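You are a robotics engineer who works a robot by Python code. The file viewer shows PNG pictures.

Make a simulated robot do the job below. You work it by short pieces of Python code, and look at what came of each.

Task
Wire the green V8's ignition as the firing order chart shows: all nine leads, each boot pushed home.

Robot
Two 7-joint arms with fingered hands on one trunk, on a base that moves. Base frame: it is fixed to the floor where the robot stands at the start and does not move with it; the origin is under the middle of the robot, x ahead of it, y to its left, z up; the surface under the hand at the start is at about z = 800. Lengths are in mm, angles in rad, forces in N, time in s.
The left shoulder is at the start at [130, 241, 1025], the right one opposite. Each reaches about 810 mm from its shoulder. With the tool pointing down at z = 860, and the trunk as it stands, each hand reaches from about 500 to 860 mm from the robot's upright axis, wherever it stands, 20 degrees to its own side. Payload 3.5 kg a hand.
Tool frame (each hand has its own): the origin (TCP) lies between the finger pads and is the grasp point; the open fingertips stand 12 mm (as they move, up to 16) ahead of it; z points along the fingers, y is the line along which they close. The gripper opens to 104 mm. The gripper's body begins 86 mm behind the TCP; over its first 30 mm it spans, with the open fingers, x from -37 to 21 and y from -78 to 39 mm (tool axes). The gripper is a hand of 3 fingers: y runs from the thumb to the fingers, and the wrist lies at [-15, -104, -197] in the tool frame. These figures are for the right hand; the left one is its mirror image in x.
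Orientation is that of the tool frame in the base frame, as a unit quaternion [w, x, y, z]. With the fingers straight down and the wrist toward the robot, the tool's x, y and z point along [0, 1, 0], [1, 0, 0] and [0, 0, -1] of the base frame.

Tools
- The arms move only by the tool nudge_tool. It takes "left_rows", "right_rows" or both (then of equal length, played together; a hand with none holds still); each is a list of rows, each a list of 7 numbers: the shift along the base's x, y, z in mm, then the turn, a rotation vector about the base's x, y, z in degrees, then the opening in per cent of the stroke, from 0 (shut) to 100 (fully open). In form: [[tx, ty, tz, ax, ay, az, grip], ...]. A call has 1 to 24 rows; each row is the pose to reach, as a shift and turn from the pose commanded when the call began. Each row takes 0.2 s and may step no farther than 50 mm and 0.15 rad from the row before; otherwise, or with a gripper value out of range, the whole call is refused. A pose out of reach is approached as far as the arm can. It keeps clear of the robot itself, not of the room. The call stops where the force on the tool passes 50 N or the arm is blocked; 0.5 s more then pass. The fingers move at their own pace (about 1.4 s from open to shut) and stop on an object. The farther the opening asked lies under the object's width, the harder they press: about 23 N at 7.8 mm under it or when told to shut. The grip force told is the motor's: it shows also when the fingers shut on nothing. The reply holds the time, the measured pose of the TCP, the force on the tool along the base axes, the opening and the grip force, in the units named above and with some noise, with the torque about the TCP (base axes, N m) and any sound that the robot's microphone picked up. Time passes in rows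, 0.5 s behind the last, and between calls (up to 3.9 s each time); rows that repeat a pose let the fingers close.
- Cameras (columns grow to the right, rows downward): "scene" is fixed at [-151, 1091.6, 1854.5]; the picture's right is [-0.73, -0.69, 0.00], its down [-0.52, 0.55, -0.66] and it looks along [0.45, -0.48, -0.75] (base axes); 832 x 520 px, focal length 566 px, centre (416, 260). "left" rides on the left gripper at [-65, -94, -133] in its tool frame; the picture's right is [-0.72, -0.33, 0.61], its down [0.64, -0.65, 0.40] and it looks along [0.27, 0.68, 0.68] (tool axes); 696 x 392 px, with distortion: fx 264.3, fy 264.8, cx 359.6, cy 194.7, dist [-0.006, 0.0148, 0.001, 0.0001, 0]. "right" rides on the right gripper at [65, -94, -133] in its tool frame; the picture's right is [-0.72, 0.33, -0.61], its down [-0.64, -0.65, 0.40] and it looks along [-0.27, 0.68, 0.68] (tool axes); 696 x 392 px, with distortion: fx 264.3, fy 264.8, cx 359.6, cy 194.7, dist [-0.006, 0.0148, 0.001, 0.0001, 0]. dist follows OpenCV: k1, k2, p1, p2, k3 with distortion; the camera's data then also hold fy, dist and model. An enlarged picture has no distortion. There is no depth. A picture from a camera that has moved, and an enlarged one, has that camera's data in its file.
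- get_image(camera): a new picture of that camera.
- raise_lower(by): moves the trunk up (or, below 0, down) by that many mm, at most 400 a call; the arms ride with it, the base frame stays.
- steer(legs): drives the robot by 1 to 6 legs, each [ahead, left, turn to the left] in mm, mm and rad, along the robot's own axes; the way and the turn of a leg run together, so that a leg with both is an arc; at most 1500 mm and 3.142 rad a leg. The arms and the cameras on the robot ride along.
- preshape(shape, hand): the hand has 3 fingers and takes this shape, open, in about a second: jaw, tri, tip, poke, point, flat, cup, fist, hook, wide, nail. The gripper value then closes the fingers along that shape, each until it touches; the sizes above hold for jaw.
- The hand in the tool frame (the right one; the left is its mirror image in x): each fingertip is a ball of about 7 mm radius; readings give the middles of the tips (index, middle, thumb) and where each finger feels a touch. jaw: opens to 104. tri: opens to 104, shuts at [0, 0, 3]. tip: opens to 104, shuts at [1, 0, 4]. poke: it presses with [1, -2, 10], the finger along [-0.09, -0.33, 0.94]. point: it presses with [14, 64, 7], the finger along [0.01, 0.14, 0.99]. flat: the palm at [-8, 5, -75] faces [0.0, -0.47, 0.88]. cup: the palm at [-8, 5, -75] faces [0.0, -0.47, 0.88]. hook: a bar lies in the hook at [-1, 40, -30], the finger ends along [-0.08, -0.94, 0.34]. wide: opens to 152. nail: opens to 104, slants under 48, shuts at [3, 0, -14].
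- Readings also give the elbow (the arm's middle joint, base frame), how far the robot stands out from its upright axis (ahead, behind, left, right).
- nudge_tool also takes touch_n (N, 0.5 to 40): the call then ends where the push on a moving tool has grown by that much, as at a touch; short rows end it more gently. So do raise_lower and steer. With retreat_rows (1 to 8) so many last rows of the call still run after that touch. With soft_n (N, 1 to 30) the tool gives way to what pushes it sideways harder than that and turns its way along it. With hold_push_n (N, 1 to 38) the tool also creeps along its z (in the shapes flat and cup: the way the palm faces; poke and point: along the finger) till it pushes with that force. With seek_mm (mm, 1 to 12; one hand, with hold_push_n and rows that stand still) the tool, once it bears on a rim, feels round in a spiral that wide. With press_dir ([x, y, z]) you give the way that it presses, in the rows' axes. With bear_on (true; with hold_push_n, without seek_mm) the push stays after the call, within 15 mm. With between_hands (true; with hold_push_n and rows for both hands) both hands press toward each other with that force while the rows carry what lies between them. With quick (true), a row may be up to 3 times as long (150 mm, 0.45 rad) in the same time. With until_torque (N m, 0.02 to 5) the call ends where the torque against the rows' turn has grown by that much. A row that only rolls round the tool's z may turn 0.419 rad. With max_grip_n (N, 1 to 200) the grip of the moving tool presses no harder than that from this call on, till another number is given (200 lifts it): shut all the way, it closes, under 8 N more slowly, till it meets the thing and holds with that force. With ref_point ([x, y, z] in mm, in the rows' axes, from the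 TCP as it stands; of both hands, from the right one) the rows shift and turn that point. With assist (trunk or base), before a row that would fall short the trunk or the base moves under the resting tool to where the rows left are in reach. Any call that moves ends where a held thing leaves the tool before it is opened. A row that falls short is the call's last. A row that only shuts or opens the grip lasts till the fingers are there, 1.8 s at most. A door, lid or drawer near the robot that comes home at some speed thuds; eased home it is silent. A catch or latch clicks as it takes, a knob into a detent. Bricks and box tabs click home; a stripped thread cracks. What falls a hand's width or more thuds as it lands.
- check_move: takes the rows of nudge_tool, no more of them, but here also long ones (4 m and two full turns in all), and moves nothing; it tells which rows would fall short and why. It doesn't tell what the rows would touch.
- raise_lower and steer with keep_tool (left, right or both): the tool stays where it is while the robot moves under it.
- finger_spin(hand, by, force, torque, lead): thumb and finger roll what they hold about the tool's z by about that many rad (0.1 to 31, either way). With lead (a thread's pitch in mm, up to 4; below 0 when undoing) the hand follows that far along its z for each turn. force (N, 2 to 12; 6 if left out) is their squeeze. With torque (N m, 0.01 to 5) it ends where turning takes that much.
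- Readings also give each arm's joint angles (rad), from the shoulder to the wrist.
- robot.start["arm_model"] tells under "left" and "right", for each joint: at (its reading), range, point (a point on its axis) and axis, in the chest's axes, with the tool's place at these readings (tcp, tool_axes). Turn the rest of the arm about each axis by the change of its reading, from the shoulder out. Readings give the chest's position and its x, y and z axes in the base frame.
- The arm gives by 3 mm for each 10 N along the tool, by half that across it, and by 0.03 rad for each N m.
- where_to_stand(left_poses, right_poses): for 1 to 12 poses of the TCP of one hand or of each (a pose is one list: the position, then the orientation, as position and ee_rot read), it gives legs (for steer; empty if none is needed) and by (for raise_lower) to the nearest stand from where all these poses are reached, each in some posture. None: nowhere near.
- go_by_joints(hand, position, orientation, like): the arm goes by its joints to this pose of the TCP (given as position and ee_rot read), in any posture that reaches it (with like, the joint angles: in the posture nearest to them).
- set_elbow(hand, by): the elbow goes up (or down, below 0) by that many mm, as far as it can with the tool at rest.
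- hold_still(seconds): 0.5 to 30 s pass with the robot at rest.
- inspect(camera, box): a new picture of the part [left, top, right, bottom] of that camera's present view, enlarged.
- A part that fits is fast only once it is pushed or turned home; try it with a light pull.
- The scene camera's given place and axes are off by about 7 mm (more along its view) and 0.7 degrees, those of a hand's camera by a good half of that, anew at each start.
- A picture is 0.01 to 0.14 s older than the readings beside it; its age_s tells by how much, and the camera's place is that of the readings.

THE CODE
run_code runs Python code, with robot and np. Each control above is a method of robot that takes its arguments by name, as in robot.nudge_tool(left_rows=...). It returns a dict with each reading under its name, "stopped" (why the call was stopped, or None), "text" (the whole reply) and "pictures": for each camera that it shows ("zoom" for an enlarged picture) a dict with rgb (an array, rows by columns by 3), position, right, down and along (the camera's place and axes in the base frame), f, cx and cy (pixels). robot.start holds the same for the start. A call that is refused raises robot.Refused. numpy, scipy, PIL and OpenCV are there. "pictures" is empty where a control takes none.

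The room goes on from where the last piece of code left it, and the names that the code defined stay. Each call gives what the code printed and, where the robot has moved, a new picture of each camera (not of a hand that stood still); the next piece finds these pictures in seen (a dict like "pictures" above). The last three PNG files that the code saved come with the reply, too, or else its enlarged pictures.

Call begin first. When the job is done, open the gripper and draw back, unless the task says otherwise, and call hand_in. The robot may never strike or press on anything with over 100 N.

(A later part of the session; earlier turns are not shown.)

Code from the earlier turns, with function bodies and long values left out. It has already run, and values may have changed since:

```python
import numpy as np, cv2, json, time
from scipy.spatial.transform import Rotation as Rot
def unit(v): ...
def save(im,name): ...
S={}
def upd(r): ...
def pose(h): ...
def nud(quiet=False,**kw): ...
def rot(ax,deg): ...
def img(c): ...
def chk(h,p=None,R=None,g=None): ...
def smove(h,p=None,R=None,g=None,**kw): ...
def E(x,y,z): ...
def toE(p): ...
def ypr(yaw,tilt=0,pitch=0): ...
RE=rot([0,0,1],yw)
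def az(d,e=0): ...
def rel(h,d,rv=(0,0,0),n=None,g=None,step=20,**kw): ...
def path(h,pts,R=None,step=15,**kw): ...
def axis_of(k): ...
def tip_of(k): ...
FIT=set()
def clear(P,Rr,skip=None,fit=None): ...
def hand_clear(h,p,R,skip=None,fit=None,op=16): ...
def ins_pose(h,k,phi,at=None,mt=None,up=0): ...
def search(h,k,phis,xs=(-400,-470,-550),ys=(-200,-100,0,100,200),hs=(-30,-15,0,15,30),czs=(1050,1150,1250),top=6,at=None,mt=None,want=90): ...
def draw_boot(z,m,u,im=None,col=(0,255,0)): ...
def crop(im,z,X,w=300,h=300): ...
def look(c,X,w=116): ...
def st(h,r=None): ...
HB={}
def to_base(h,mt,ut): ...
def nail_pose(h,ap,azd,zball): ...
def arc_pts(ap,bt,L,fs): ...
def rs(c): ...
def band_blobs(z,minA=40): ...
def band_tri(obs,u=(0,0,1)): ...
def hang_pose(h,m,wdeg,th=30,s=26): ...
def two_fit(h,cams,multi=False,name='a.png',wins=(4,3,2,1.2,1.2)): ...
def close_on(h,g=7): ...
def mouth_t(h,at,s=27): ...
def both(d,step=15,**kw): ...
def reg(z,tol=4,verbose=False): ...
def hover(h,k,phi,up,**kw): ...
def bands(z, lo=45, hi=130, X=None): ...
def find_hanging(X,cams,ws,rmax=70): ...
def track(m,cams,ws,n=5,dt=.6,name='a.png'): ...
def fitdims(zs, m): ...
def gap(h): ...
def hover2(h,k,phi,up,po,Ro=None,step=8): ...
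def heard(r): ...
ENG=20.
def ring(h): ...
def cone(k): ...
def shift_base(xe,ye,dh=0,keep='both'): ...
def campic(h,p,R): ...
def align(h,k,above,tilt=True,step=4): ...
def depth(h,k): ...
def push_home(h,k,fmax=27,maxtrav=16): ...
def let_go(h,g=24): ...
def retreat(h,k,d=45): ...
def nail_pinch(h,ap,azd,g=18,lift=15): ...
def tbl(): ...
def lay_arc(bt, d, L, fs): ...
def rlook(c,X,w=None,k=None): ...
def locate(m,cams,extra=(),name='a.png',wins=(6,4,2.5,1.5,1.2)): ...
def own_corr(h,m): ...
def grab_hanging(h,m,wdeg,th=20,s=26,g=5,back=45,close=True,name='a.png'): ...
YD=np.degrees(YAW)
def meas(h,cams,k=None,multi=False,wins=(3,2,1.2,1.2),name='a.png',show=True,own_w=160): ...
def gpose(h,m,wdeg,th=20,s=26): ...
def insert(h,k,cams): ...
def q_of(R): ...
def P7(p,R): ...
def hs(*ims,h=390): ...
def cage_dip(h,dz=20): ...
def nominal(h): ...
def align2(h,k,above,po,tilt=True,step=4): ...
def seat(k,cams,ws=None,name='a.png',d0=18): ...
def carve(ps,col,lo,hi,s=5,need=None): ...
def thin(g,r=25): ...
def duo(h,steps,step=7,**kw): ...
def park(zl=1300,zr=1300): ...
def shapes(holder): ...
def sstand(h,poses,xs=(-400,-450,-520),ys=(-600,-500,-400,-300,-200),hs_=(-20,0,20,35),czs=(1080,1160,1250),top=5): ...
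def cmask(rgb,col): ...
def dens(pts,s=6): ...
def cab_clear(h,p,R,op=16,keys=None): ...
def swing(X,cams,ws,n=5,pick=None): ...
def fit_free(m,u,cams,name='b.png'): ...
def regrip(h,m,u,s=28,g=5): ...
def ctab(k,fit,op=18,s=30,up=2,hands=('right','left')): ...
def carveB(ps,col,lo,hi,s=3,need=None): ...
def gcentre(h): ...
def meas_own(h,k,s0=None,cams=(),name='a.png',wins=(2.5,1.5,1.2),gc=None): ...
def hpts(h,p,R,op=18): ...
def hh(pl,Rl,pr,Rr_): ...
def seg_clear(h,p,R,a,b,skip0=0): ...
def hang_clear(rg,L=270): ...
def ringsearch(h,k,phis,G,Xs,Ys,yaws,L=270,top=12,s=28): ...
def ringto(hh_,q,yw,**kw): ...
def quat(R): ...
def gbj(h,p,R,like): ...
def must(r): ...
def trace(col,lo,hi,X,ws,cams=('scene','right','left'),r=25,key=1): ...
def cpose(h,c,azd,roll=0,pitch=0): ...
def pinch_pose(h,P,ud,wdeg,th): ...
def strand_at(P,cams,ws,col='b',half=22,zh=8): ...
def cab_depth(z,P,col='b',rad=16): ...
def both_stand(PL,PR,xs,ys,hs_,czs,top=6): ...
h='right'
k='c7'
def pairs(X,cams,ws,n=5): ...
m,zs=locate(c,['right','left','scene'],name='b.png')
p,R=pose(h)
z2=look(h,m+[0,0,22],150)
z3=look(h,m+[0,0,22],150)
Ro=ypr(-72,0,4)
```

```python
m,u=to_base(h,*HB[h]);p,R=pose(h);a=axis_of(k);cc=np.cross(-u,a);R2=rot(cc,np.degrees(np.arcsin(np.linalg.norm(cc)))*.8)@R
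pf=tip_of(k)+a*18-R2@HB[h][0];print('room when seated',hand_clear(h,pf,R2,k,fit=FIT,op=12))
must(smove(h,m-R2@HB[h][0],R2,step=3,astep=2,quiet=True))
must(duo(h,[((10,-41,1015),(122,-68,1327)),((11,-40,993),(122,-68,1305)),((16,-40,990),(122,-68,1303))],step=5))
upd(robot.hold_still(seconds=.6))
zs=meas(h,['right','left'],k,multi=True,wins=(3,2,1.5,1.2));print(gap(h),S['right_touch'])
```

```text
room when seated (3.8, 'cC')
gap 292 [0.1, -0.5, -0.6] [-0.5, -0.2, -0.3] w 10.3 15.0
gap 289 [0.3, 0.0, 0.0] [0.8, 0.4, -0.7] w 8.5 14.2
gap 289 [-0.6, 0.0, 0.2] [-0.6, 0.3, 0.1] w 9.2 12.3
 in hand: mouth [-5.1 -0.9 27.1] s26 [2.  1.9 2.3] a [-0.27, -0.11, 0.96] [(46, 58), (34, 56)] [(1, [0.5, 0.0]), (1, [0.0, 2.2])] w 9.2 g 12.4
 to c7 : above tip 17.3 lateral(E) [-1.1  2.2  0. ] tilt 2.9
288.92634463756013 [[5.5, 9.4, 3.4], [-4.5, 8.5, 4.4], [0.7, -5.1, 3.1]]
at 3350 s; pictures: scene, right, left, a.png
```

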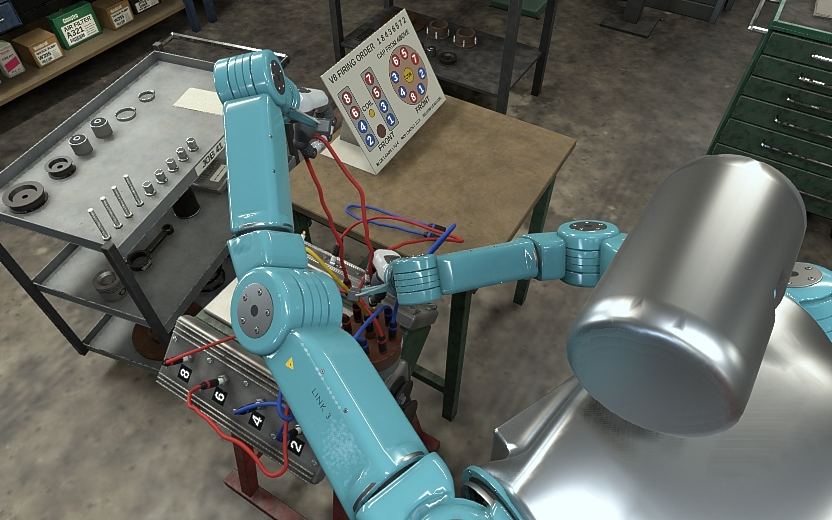

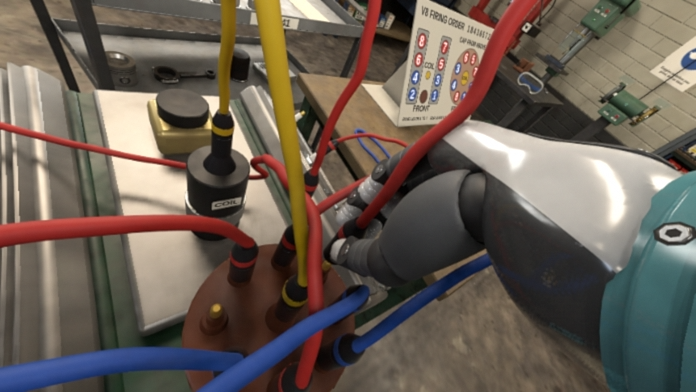

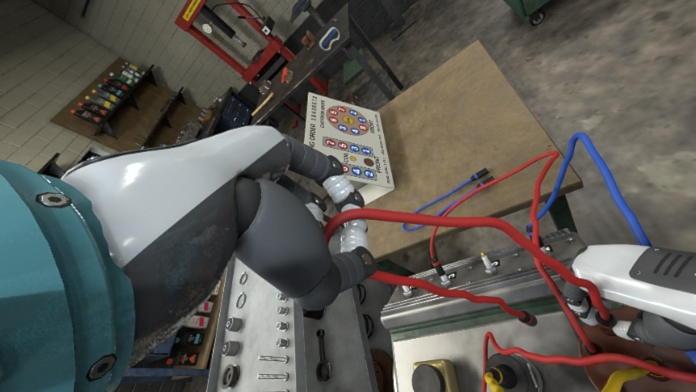

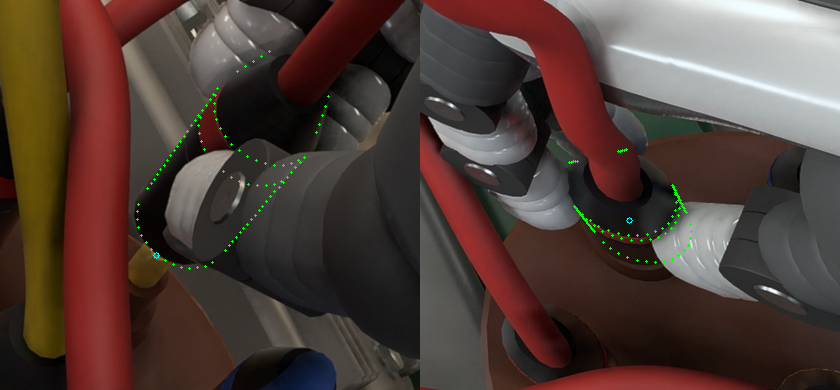

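```python
HB[h]=(np.array([-5.8,0.4,28.0]),-unit(np.array([-.26,-.1,.96])))
po=pose('left')[0]+[0,0,-16]
align2(h,k,5,po,tilt=False)
rel('left',[0,0,-14],step=7,quiet=True);print(gap(h))
ok=insert(h,k,['right','left'])
```

```text
272.49289813076086
stop=stopped in row 9 (right hand): the force on the tool changed by as much as was asked; the commanded pose now lies on the row's line, as far along as the tool got | r p=[338.8, 684.9, 993.1] F=[-0.7, -1.7, -0.2] w=9.2 g=12.1 || right joints allow a turn about the tool's z of: [1.047, -1.571] / stopped in row 9 (right hand): the force on the tool changed by as much as was asked; the commanded pose now lies on the row's line, as far along as the tool got
first stop at depth 9.3 True
  depth~9.6 F=4.0 side=1.0 w=7.9 g=22 
  depth~12.1 F=5.6 side=0.9 w=8.0 g=22 
  depth~11.5 F=8.1 side=1.0 w=8.0 g=22 
  depth~13.9 F=12.3 side=1.0 w=8.1 g=22 
  depth~13.5 F=14.9 side=0.5 w=8.2 g=22 
  depth~14.4 F=16.6 side=0.9 w=8.2 g=22 
  depth~17.8 F=13.7 side=0.4 w=8.2 g=22 ['heard: snap']
  depth~18.2 F=19.1 side=3.2 w=8.6 g=22 
  snapped True F after easing [-0.5, 0.4, 8.6]
at 3364 s; pictures: scene, right, left, a.png
```

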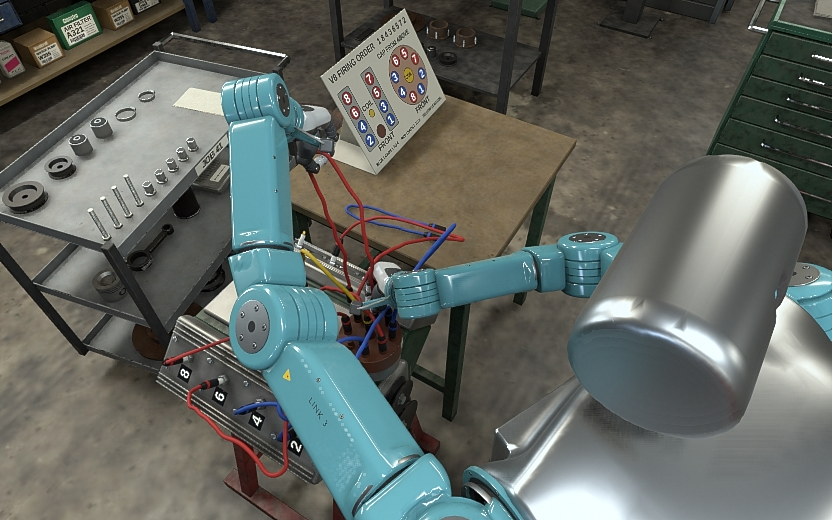

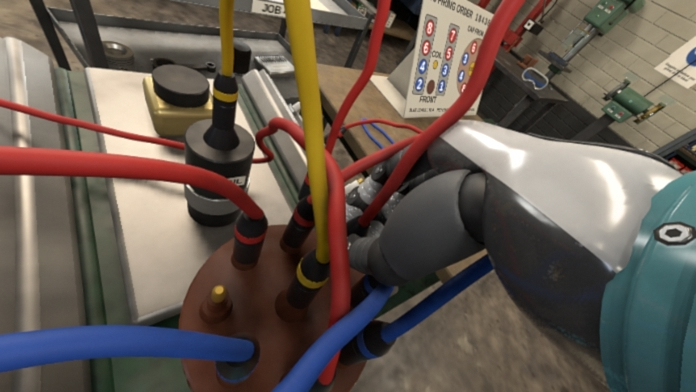

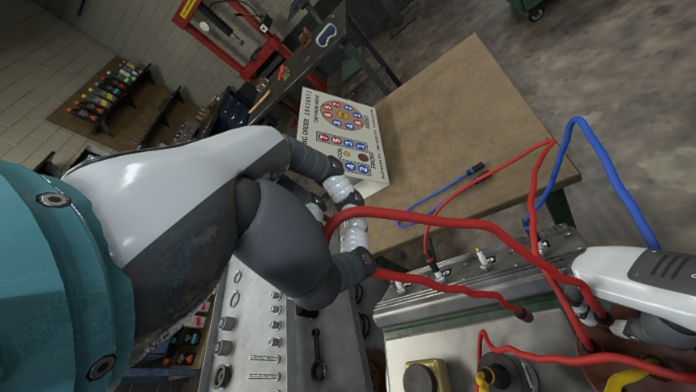

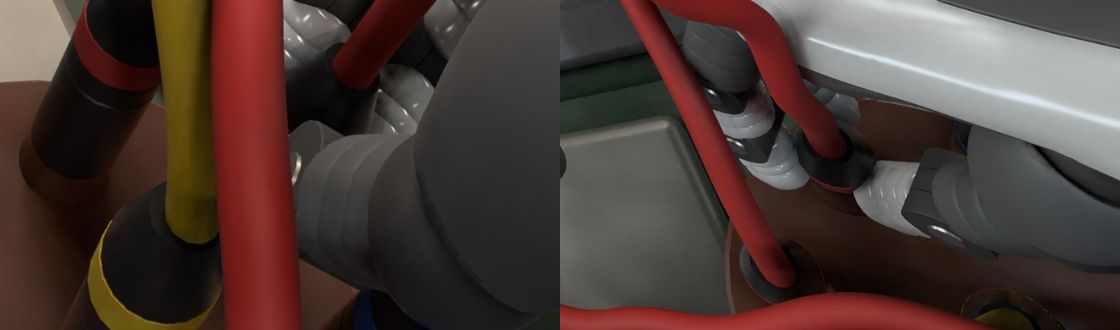

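```python
rel(h,[0,0,2.5],step=1.3,quiet=True)
nud(quiet=True,right_rows=[[0,0,0,0,0,0,x] for x in (8,13,18,18)],max_grip_n=200);FIT.add('c7')
p,R=pose(h);wv=az(YD+37)
must(path(h,[p+[0,0,18]-wv*3,p+[0,0,50]-wv*14,p+[0,0,110]-wv*40,p+[0,0,150]-wv*90],step=8,touch_n=3,quiet=True))
upd(robot.hold_still(seconds=1))
m2,u2=seat(k,['right','left'])
m2,u2=seat('c5',['right','left'],name='b.png')
```

```text
c7 depth 19.5 lateral [-0.6 -0.   0. ] tilt 4.0 [(68, 88), (39, 71)]
c5 depth 21.3 lateral [ 0.9 -0.4  0. ] tilt 3.1 [(70, 78), (31, 49)]
at 3383 s; pictures: scene, right, a.png, b.png
```

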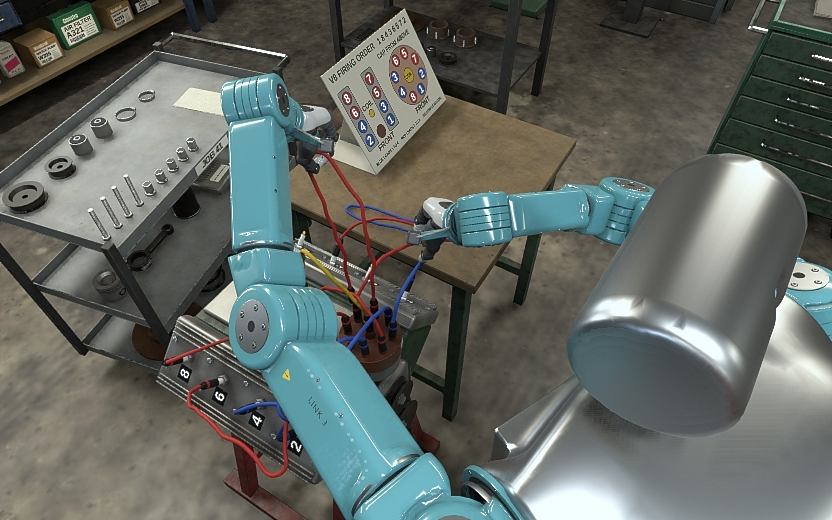

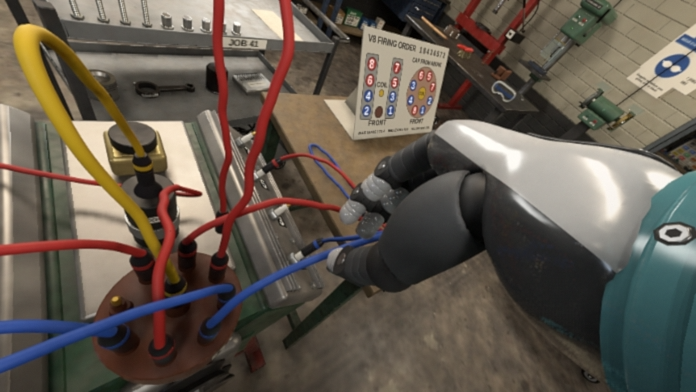

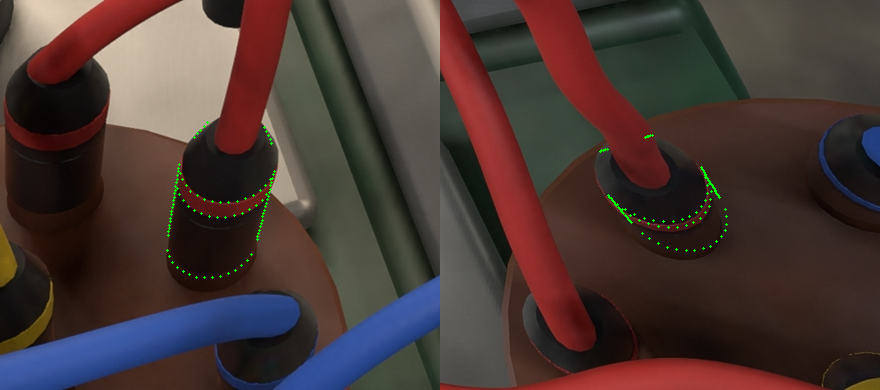

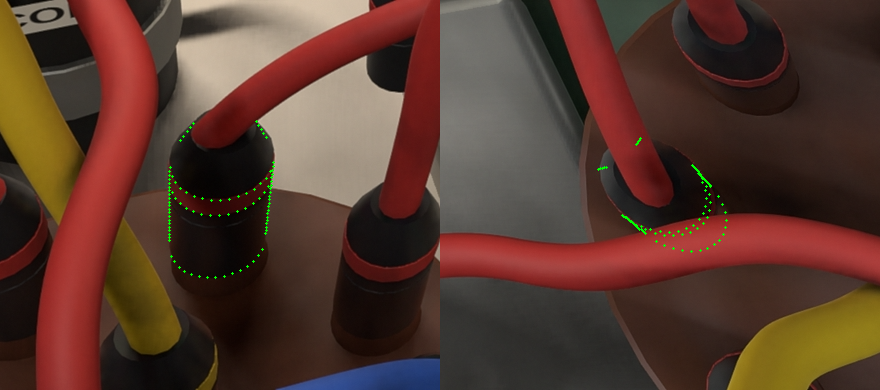

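```python
zs,out=find_hanging(E(100,-70,945),['right','left'],[160,140],rmax=70);print([(toE(m).round(1).tolist(),round(e,2)) for m,e in out],toE(ring('left')))
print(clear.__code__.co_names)
res=[];c7=cone('c7')
for x in (110,130,150,170):
    for y in (-70,-90,-110,-130):
        lat=np.hypot(x-16,y+40);rz=1000+np.sqrt(298**2-lat**2);rg=E(x,y,rz);sh=unit(np.array([16-x,-40-y,0]))*8;mb=E(x+sh[0],y+sh[1],rz-356)
        for W_ in (50,70,90,110):
            for th in (20,30):
                p,R=gpose('right',mb,YD+W_,th,27);hc=hand_clear('right',p,R,None,op=37);cc=cab_clear('right',p,R,37);sc=seg_clear('right',p,R,c7,rg)
                res.append((round(min(hc[0],cc[0]+5,sc+5)),x,y,round(rz),W_,th,hc,cc[:2],round(sc),'mouth z',round(rz-356)))
res.sort(key=lambda t:-t[0])
for t in res[:14]: print(t)
```

```text
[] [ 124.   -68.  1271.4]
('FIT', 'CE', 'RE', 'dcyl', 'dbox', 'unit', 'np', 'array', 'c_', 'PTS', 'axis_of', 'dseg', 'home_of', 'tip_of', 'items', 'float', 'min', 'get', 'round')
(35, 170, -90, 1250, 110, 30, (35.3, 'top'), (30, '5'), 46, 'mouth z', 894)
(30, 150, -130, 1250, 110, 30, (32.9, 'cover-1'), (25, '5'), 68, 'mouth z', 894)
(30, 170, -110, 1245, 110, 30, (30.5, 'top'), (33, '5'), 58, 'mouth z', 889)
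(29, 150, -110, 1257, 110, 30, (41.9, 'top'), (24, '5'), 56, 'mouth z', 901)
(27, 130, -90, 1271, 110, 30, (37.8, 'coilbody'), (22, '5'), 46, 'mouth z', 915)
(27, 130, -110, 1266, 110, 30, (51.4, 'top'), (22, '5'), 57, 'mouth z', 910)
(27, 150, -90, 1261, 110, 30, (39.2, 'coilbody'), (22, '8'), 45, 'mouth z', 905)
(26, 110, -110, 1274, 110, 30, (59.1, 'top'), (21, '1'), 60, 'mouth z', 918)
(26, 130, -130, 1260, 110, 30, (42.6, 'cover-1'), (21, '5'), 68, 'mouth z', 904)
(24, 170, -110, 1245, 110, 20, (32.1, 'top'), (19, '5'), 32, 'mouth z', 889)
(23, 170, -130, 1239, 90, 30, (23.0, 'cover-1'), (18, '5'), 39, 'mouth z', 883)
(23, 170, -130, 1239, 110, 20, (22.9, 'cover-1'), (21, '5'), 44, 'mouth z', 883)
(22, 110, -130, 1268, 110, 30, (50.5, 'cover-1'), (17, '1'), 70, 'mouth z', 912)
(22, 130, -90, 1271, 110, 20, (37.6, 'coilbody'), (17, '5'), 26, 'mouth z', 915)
at 3386 s; pictures: 4101_zoom.png, 4103_zoom.png
```

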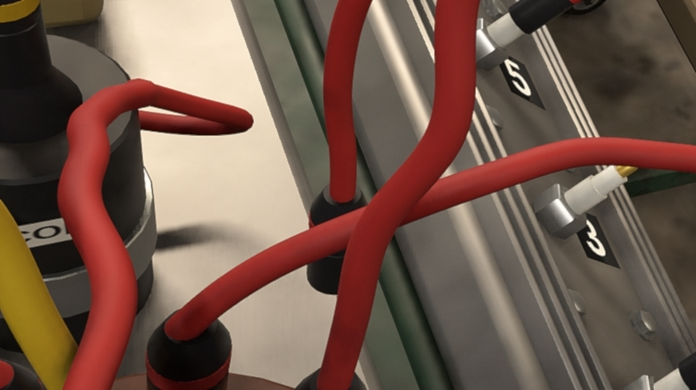

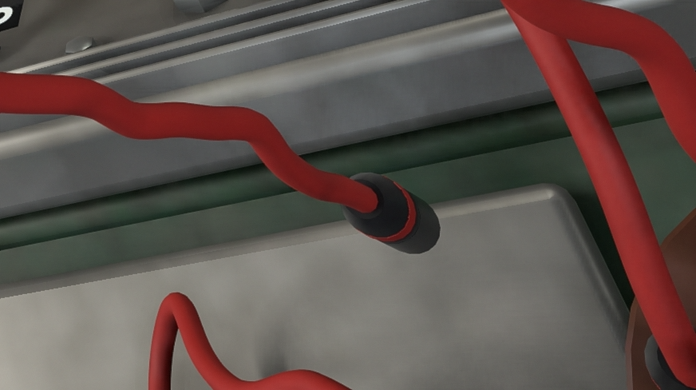

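```python
PR=[gpose('right',E(140,-95,903),YD+110,28,27)];PR.append((PR[0][0]-az(YD+110)*60+[0,0,60],PR[0][1]))
for yw,pit in ((-60,10),(-45,15)):
    Ro=ypr(yw,0,pit);PL=[(E(155,-100,1257)-Ro@[0,0,-20],Ro)];print(yw,pit,round(hh(*PL[0],*PR[0])))
    both_stand(PL,PR,(-400,-440),(-200,-100,0,100),(-25,-10,5),(1180,1250,1320),top=5)
print(np.round(S['left_joint angles'],2),np.round(S['right_joint angles'],2),S['chest position'])
```

```text
-60 10 139
(0.71, -400, 0, -10, 1250, [0.71, 0.76, 0.83])
(0.65, -400, 0, -10, 1320, [0.73, 0.65, 0.73])
(0.64, -400, -200, 5, 1250, [0.64, 0.66, 0.81])
(0.63, -440, 0, -10, 1250, [0.63, 0.64, 0.69])
(0.62, -400, 0, -10, 1180, [0.62, 0.84, 0.86])
47
-45 15 137
(0.74, -400, 0, -10, 1250, [0.74, 0.76, 0.83])
(0.67, -400, -100, 5, 1320, [0.67, 0.84, 0.98])
(0.67, -440, -200, 5, 1180, [0.67, 0.67, 0.8])
(0.67, -440, 0, -10, 1180, [0.67, 0.73, 0.78])
(0.66, -400, -200, 5, 1180, [0.66, 0.72, 0.84])
49
[ 1.6  0.1 -0.7  0.8  1.1 -1.4 -0.3] [ 1.2  0.3 -1.2  1.9  0.5 -1.9  1.8] [-170.9, 751.3, 1319.0]
at 3386 s; pictures: none, as the robot has not moved
```

```python
must(smove('right',E(-20,-200,1220),None,g=36,step=20,quiet=True))
must(shift_base(-405,-10,-8,keep='both'))
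must(upd(robot.raise_lower(by=-60,keep_tool='both')));print(S['chest position'],toE(ring('left')))
Ro=ypr(-60,0,6);must(smove('left',E(152,-98,1258)-Ro@[0,0,-20],Ro,step=5,astep=2,touch_n=2,quiet=True));print(np.linalg.norm(ring('left')-c7),S['left_contact_force'])
pg,Rg=PR[0];pre=pg-az(YD+110)*75+[0,0,45];print(toE(pre),cab_clear('right',pre,Rg,37),hand_clear('right',pre,Rg,None,op=37))
must(smove('right',E(120,-220,1200),ypr(10),step=20,quiet=True))
must(smove('right',pre+[0,0,190],Rg,step=20,quiet=True))
print([cab_clear('right',pre+[0,0,d],Rg,37)[:2] for d in (150,100,50,0)])
```

```text
stop=None | l p=[451.9, 680.1, 1252.1] F=[0.4, -0.1, 0.4] w=0.0 g=8.6 | r p=[343.4, 521.7, 1221.2] F=[0.3, -0.1, -0.2] w=35.1 g=0.0
base E [-404.9  -10.1] -8.1
[-46.2, 625.2, 1265.4] [ 122.3  -66.8 1272.4]
297.0956052464561 [0.4, -0.2, -1.1]
[ 165.2 -167.1  977.6] (85, '1', [65, -94, -140]) (95.4, 'cover-1')
[(136, '5'), (116, '5'), (108, '5'), (85, '1')]
at 3404 s; pictures: scene, right, left
```

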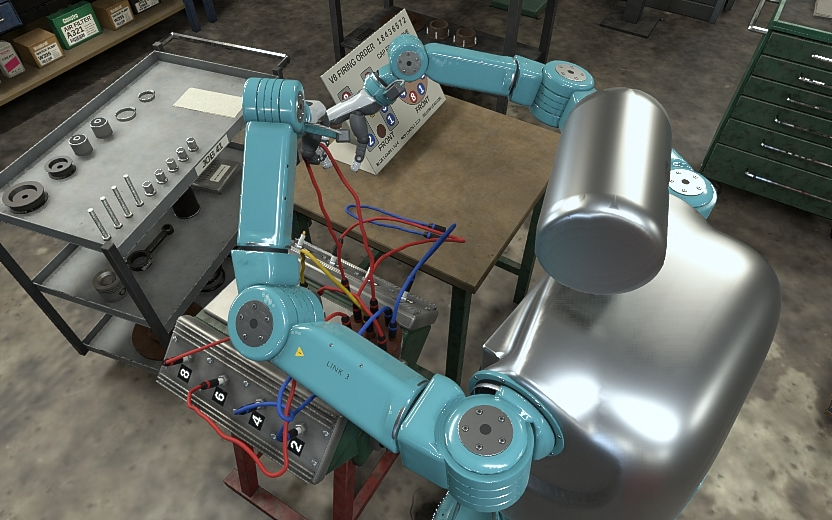

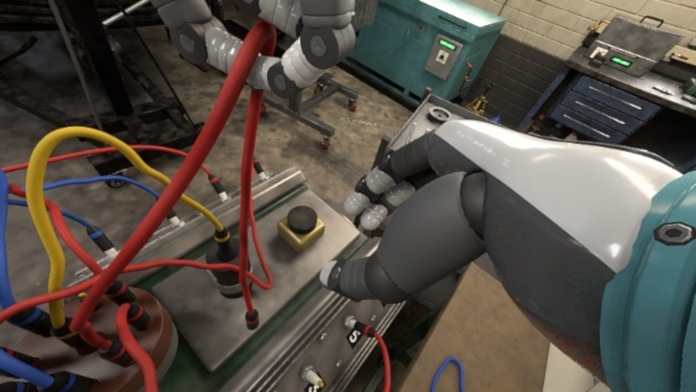

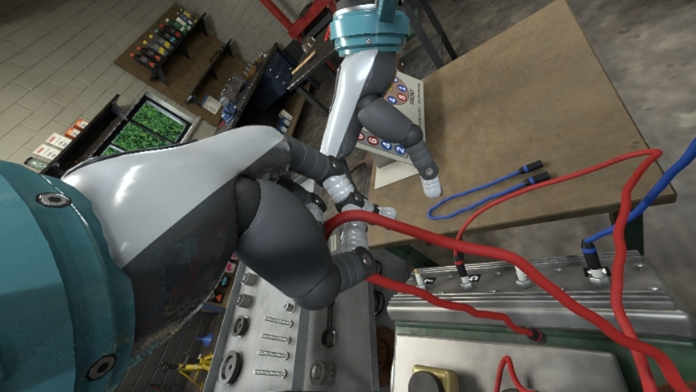

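```python
must(smove('right',pre,Rg,step=15,touch_n=3,quiet=True))
upd(robot.hold_still(seconds=15))
X=E(125,-90,930)
o,zs=pairs(X,['right','left'],[200,130],n=4)
save(hs(*[z['rgb'] for z in zs]),'a.png')
```

```text
[[126.1, -85.3, 895.1]]
[[126.1, -85.1, 894.6]]
[[129.0, -85.2, 891.6]]
[[126.1, -85.0, 894.7]]
at 3434 s; pictures: scene, right, a.png
```

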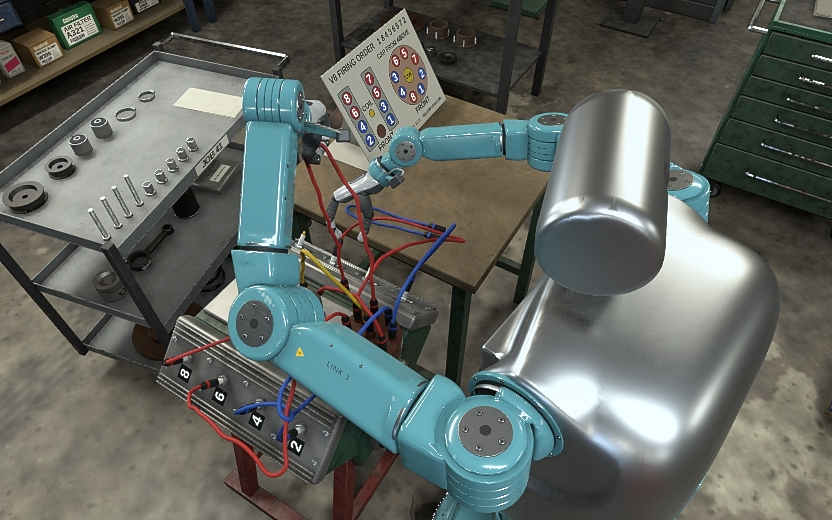

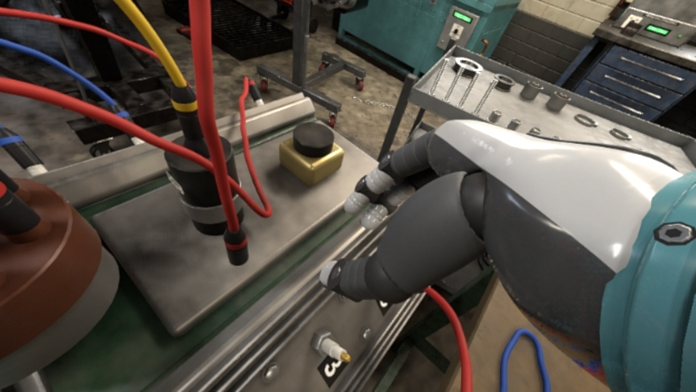

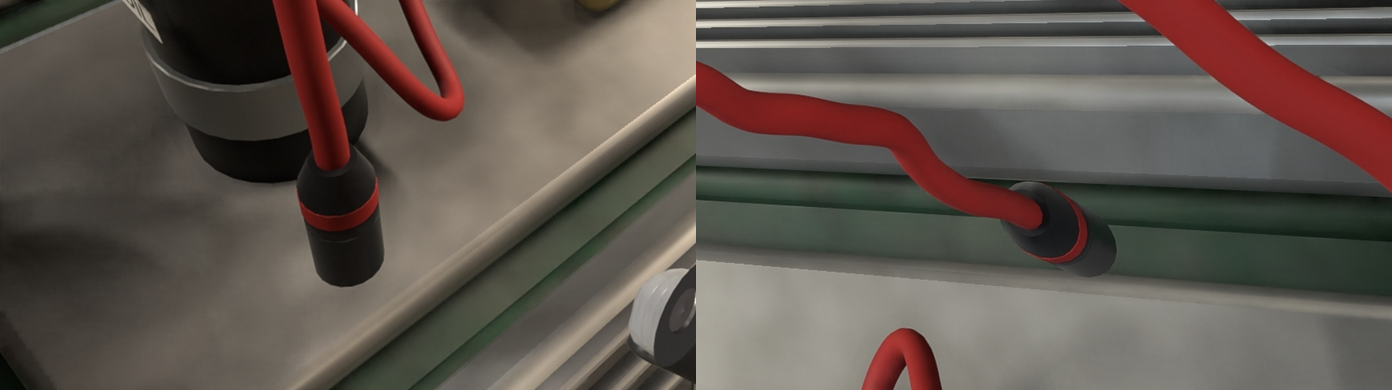

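```python
c=o[-1][0]
m,zs=locate(c,['right','left'],name='b.png')
pg,Rg=gpose('right',m,YD+110,28,27);pb=pg-az(YD+110)*35+[0,0,5]
cl=[hand_clear('right',q,Rg,None,op=37) for q in (pg,pb)]+[cab_clear('right',q,Rg,37)[:2] for q in (pg,pb)];print(cl,seg_clear('right',pg,Rg,c7,ring('left')))
if np.linalg.norm(m-c)<6 and min(t[0] for t in cl)>6:
    r=grab_hanging(h,m,YD+110,th=28,s=27,back=35)
```

```text
boot [123.3 -87.3 898. ] [0.03, 0.02, 1.0] [(76, 90), (19, 43)] [None, None]
[(38.2, 'coilbody'), (41.9, 'cover-1'), (6, '5'), (22, '5')] 42.940863184970766
at 3437 s; pictures: b.png
```

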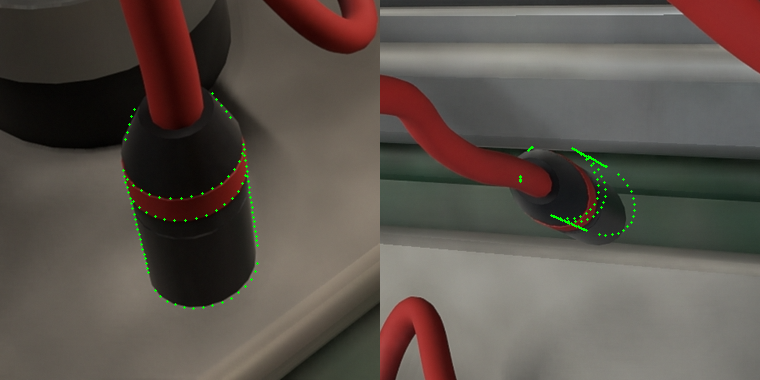

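```python
m=c*.8+m*.2
r=grab_hanging(h,m,YD+110,th=28,s=27,back=35)
```

```text
own view [0.1 0.  0. ] [(85, 90)]
stop=None | r p=[457.6, 661.3, 924.3] F=[-0.8, 0.5, -0.3] w=35.1 g=0.0 || right joints allow a turn about the tool's z of: [1.92, 0.0]
stop=None | r p=[457.8, 660.9, 924.4] F=[1.2, -0.7, -1.0] w=13.5 g=23.3 || right joints allow a turn about the tool's z of: [1.92, 0.0]
 tips [[9.1, 13.6, 3.3], [-9.6, 13.5, 2.9], [-0.7, -7.7, 1.6]] touch [[6.5, 10.6, 2.3], [-5.7, 11.1, 6.0], [0.1, -3.9, 2.2]]
at 3446 s; pictures: scene, right, a.png
```

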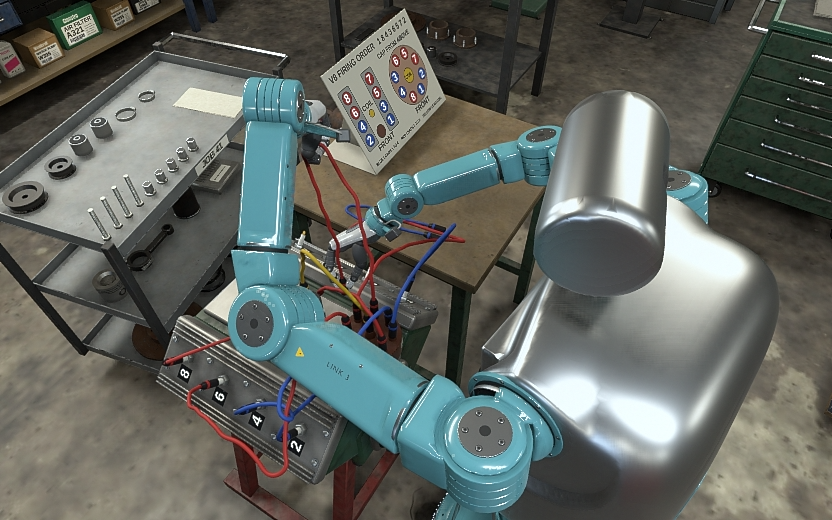

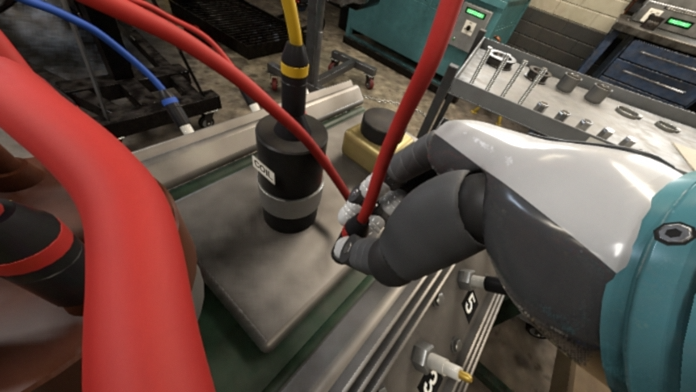

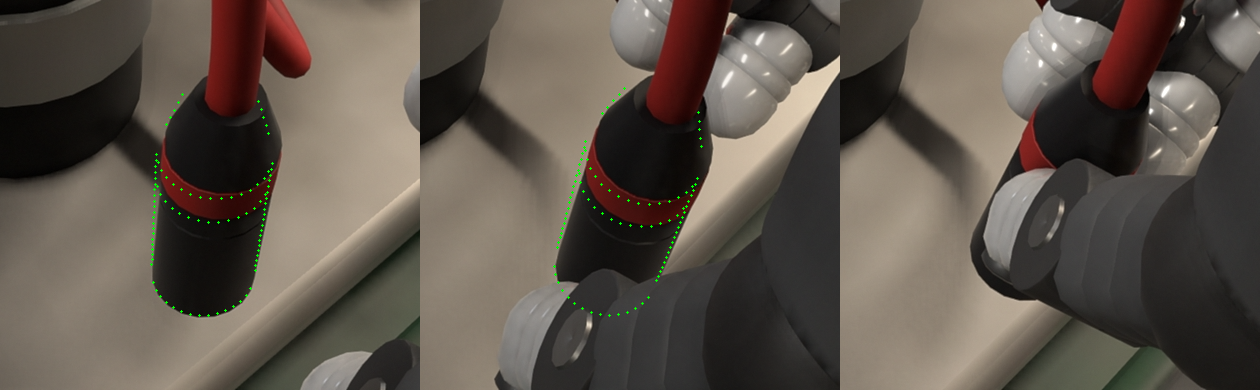

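```python
must(duo(h,[((150,-120,930),(152,-100,1255)),((205,-175,985),(160,-120,1245))],step=7))
print(np.linalg.norm(ring('left')-c7),hh(*pose('left'),*pose('right')))
nud(quiet=True,left_rows=[[0,0,0,0,0,0,g] for g in (20,40,60,75,75,75)],max_grip_n=200)
r=rel('left',RE@np.array([-10,20,85]),step=10,touch_n=3,quiet=True)
upd(robot.hold_still(seconds=1.5))
print(S['left_contact_force'],S['right_contact_force'],S['right_grip_width'])
save(hs(look('scene',E(130,-120,1100),200)['rgb'],img('left')['rgb']),'a.png')
```

```text
gap 282 [0.1, 0.0, -0.3] [0.6, -0.5, 0.0] w 13.1 23.6
gap 226 [0.3, -0.2, -0.3] [0.1, 0.0, 0.6] w 13.1 22.9
295.01394867476574 70.09741018857235
[-0.3, 0.4, -0.3] [-0.3, 0.0, 0.4] 13.0
at 3463 s; pictures: scene, right, left, a.png
```

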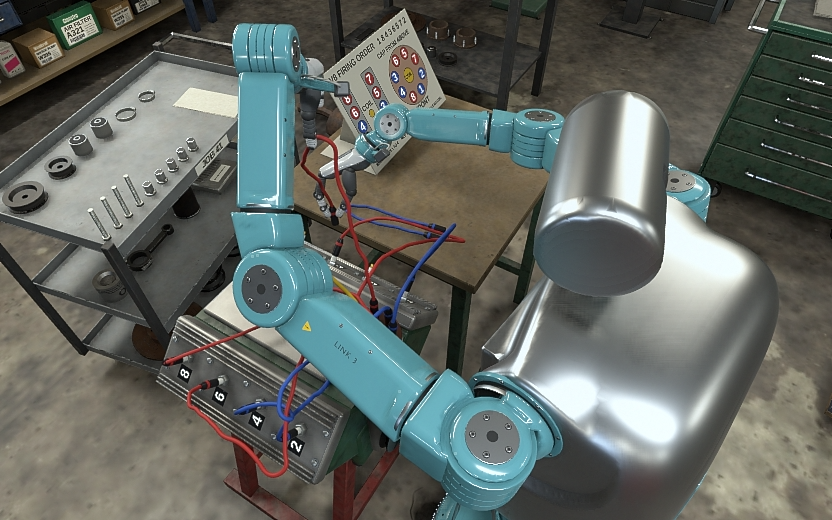

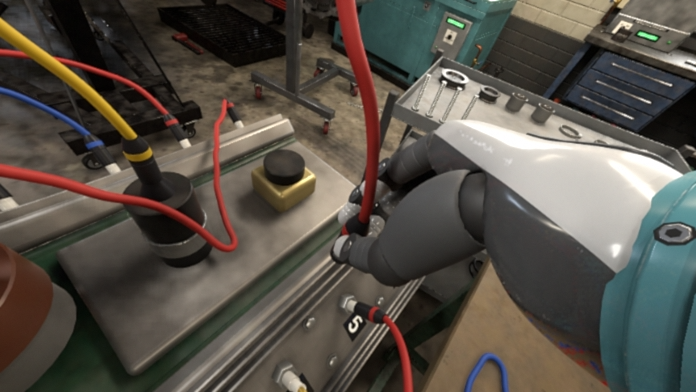

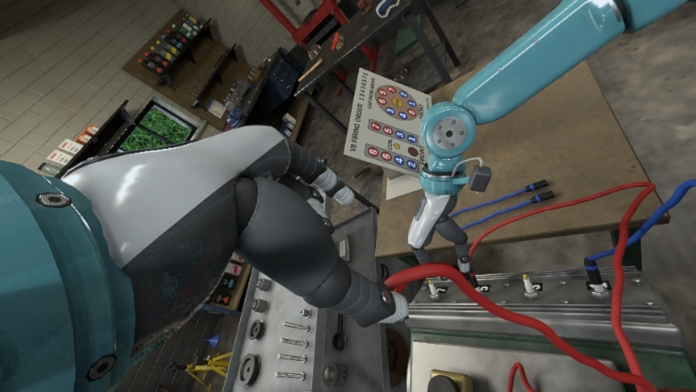

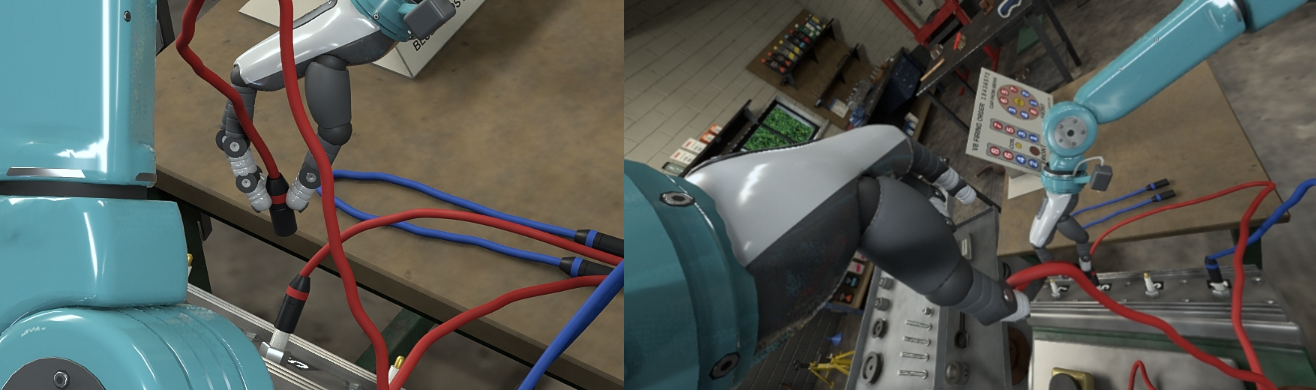

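```python
must(smove('left',E(60,-20,1400),None,g=40,step=15,quiet=True))
k='p7';zs=meas(h,['right','left','scene'],None,multi=True);mt,ut=HB[h]
for phi in (-20,-35,-50,-65,-80):
    p,R=ins_pose(h,k,phi,-ut,mt,2);print(phi,'wrist',toE(p+R@[-15,-104,-197]).round(),hand_clear(h,p,R,k),cab_clear(h,p,R)[:2],cab_clear(h,*ins_pose(h,k,phi,-ut,mt,45))[:2])
o=search(h,k,[-35,-50,-65],xs=(-400,),ys=(-200,-100,0),hs=(0,10,20,30),czs=(1130,1190,1250),at=-ut,mt=mt,top=8)
```

```text
in hand: mouth [-8.9  3.2 26.1] s26 [-0.4  5.9  1.7] a [-0.33, -0.1, 0.94] [(33, 55), (39, 64), (54, 63)] [None, (2, [-0.1, 2.6]), (2, [-0.1, -0.1])] w 13.0 g 22.9
-20 wrist [ 206. -299. 1013.] (38.0, 'table') (20, '5') (54, '5')
-35 wrist [ 196. -326.  986.] (38.4, 'cover-1') (15, '5') (51, '5')
-50 wrist [ 197. -354.  958.] (38.4, 'cover-1') (25, '5') (58, '5')
-65 wrist [ 208. -380.  931.] (38.4, 'cover-1') (43, '5') (65, '5')
-80 wrist [ 228. -404.  907.] (38.4, 'cover-1') (45, '5') (67, '5')
(1.66, -35, -400, -100, 20, 1190, 1.13, [0.6, 0.7, -0.4, 1.3, 0.8, -0.7, 1.6], (102.6, 'p5'), (36.4, 'cover-1'), [196.0, -324.0, 984.0])
(1.66, -35, -400, -100, 30, 1250, 1.2, [0.4, 0.9, -0.4, 1.2, 0.8, -0.5, 1.6], (102.6, 'p5'), (36.4, 'cover-1'), [196.0, -324.0, 984.0])
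(1.66, -35, -400, 0, 10, 1130, 1.18, [0.9, 0.8, -0.5, 1.3, 1.1, -0.8, 1.4], (102.6, 'p5'), (36.4, 'cover-1'), [196.0, -324.0, 984.0])
(1.66, -35, -400, 0, 20, 1190, 1.2, [0.6, 1.0, -0.5, 1.2, 1.2, -0.6, 1.3], (102.6, 'p5'), (36.4, 'cover-1'), [196.0, -324.0, 984.0])
(1.66, -35, -400, 0, 30, 1190, 1.15, [0.5, 1.4, -0.8, 1.4, 1.5, -0.2, 1.6], (102.6, 'p5'), (36.4, 'cover-1'), [196.0, -324.0, 984.0])
(1.66, -50, -400, -100, 20, 1190, 1.19, [0.7, 0.8, -0.5, 1.2, 1.2, -0.4, 1.1], (98.5, 'table'), (36.4, 'cover-1'), [197.0, -352.0, 956.0])
(1.66, -50, -400, -100, 30, 1190, 1.12, [0.4, 1.1, -0.5, 1.4, 1.1, -0.2, 1.4], (98.5, 'table'), (36.4, 'cover-1'), [197.0, -352.0, 956.0])
(1.66, -50, -400, 0, 10, 1130, 1.14, [0.9, 0.8, -0.5, 1.2, 1.4, -0.7, 0.8], (98.5, 'table'), (36.4, 'cover-1'), [197.0, -352.0, 956.0])
89
at 3466 s; pictures: scene, left, a.png
```

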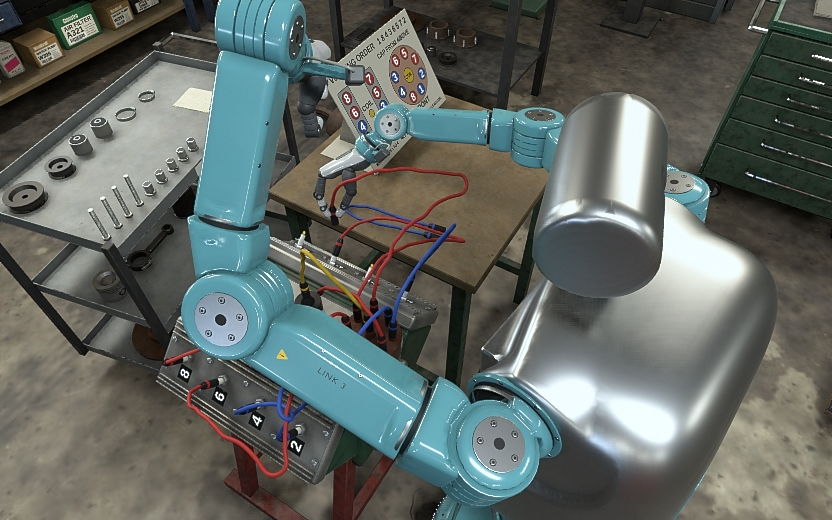

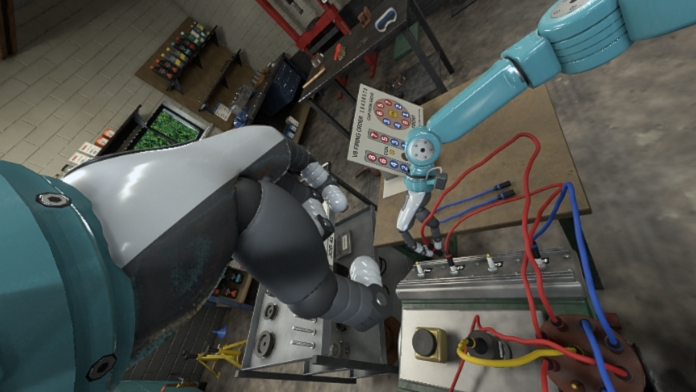

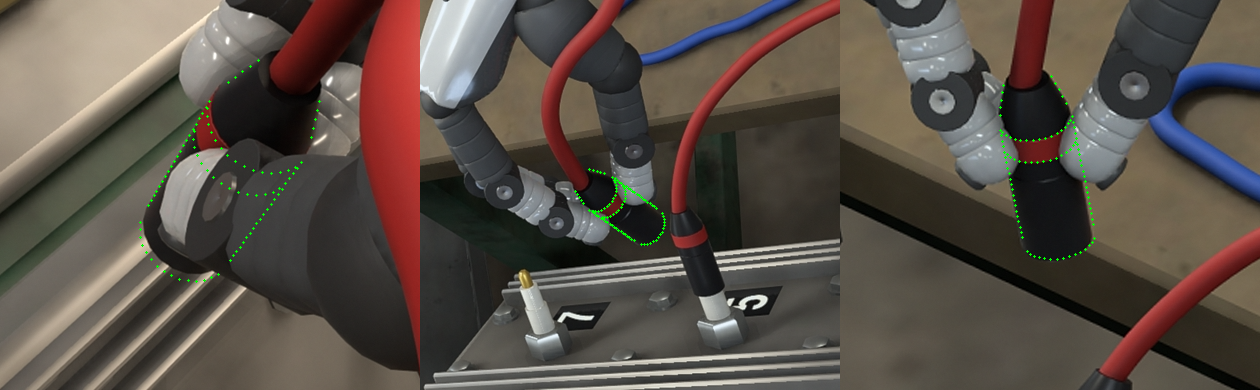

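```python
must(shift_base(-402,-70,17,keep='right'))
must(upd(robot.raise_lower(by=-70,keep_tool='right')));print(S['chest position'],toE(pose('left')[0]))
p,R=ins_pose(h,k,-55,-ut,mt,45+ENG);print(toE(p),chk(h,p,R)[1][:120])
for q,y in (((170,30,1250),-35),((140,40,1250),-35),((110,60,1250),-30)):
    if chk('left',E(*q),ypr(y))[0]: must(smove('left',E(*q),ypr(y),step=25,quiet=True));break
p0,R0=pose(h);Rm=Rot.from_rotvec(Rot.from_matrix(R@R0.T).as_rotvec()*.6).as_matrix()@R0
must(smove(h,E(315,-235,985),Rm,step=7,astep=3,touch_n=3,quiet=True))
print(S['right_contact_force'],S['right_grip_width'])
must(smove(h,p,R,step=6,astep=3,touch_n=3,quiet=True))
upd(robot.hold_still(seconds=.7))
zs=meas(h,['right','left','scene'],k,multi=True,wins=(4,2.5,1.5,1.2))
```

```text
stop=None | l p=[312.5, 843.7, 1400.3] F=[-0.2, -0.1, 0.5] w=42.0 g=0.0 | r p=[554.2, 595.2, 1014.2] F=[-0.2, 0.2, 0.3] w=12.9 g=22.3
base E [-398.9  -70.8] 17.2
[-17.7, 588.8, 1194.1] [  21.4  121.9 1331.6]
[ 340.6 -261.8  899.6] every row is in reach
right fingertips at the last pose, as now bent (base frame): [[722.0, 545.0, 903.0], [719.0, 536.0
[-0.1, 1.2, 0.6] 12.9
 in hand: mouth [-9.   4.5 28.2] s26 [-1.5  6.7  3.4] a [-0.29, -0.09, 0.95] [(44, 57), (45, 66), (45, 63)] [(1, [-1.7, 0.5]), (2, [-0.2, 2.1]), (2, [0.1, -0.2])] w 12.9 g 23.0
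 to p7 : above tip 42.7 lateral(E) [0.6 0.5 0.5] tilt 3.1
at 3486 s; pictures: scene, right, left, a.png
```

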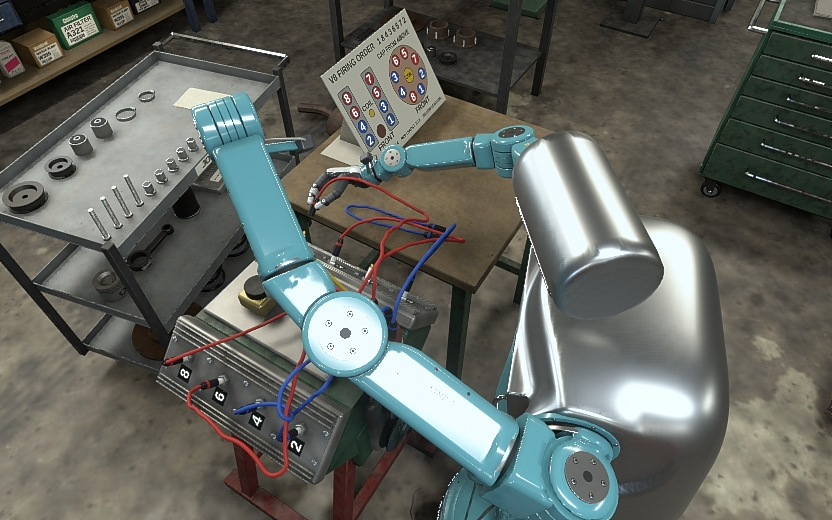

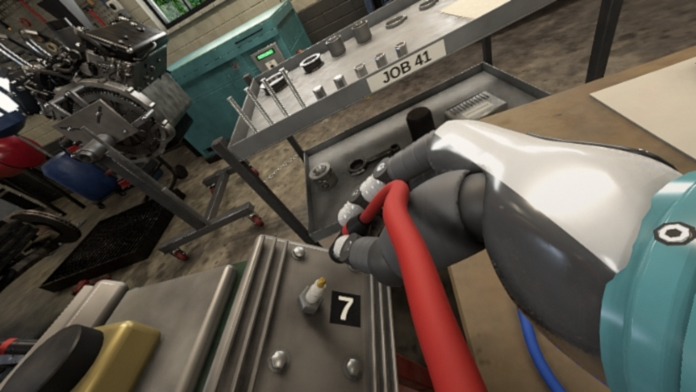

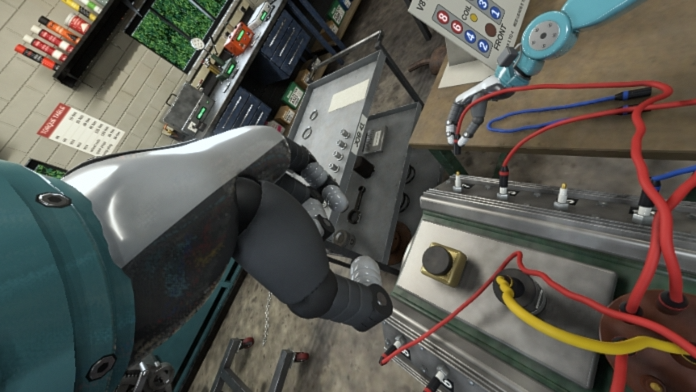

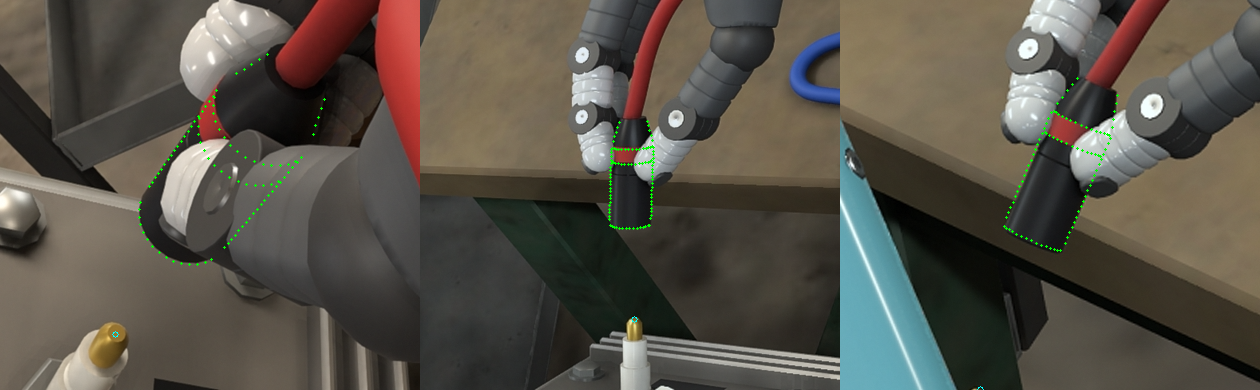

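```python
align(h,k,20);align(h,k,7)
zs=meas(h,['right','left'],k,multi=False,wins=(3,2,1.5,1.2),name='b.png')
m,u=to_base(h,*HB[h]);a=axis_of(k);d=m-tip_of(k);lat=np.linalg.norm(d-a*(d@a));tl=np.degrees(np.arccos(-u@a))
if lat<3 and tl<6:
    align(h,k,4,tilt=tl>3);ok=insert(h,k,['right','left'])
```

```text
in hand: mouth [-7.2  2.  25.3] s26 [0.7 5.  0.8] a [-0.31, -0.11, 0.94] [(44, 54), (26, 44)] [None, (2, [-0.2, 2.0])] w 12.9 g 21.5
 to p7 : above tip 8.0 lateral(E) [-1.  -0.5 -0.5] tilt 2.1
stop=stopped in row 9 (right hand): the force on the tool changed by as much as was asked; the commanded pose now lies on the row's line, as far along as the tool got | r p=[699.4, 574.3, 863.6] F=[0.2, -0.9, 0.9] w=12.9 g=22.1 || right joints allow a turn about the tool's z of: [0.0, 0.0] / stopped in row 9 (right hand): the force on the tool changed by as much as was asked; the commanded pose now lies on the row's line, as far along as the tool got
first stop at depth 5.6 True
at 3492 s; pictures: scene, right, b.png, a.png
```

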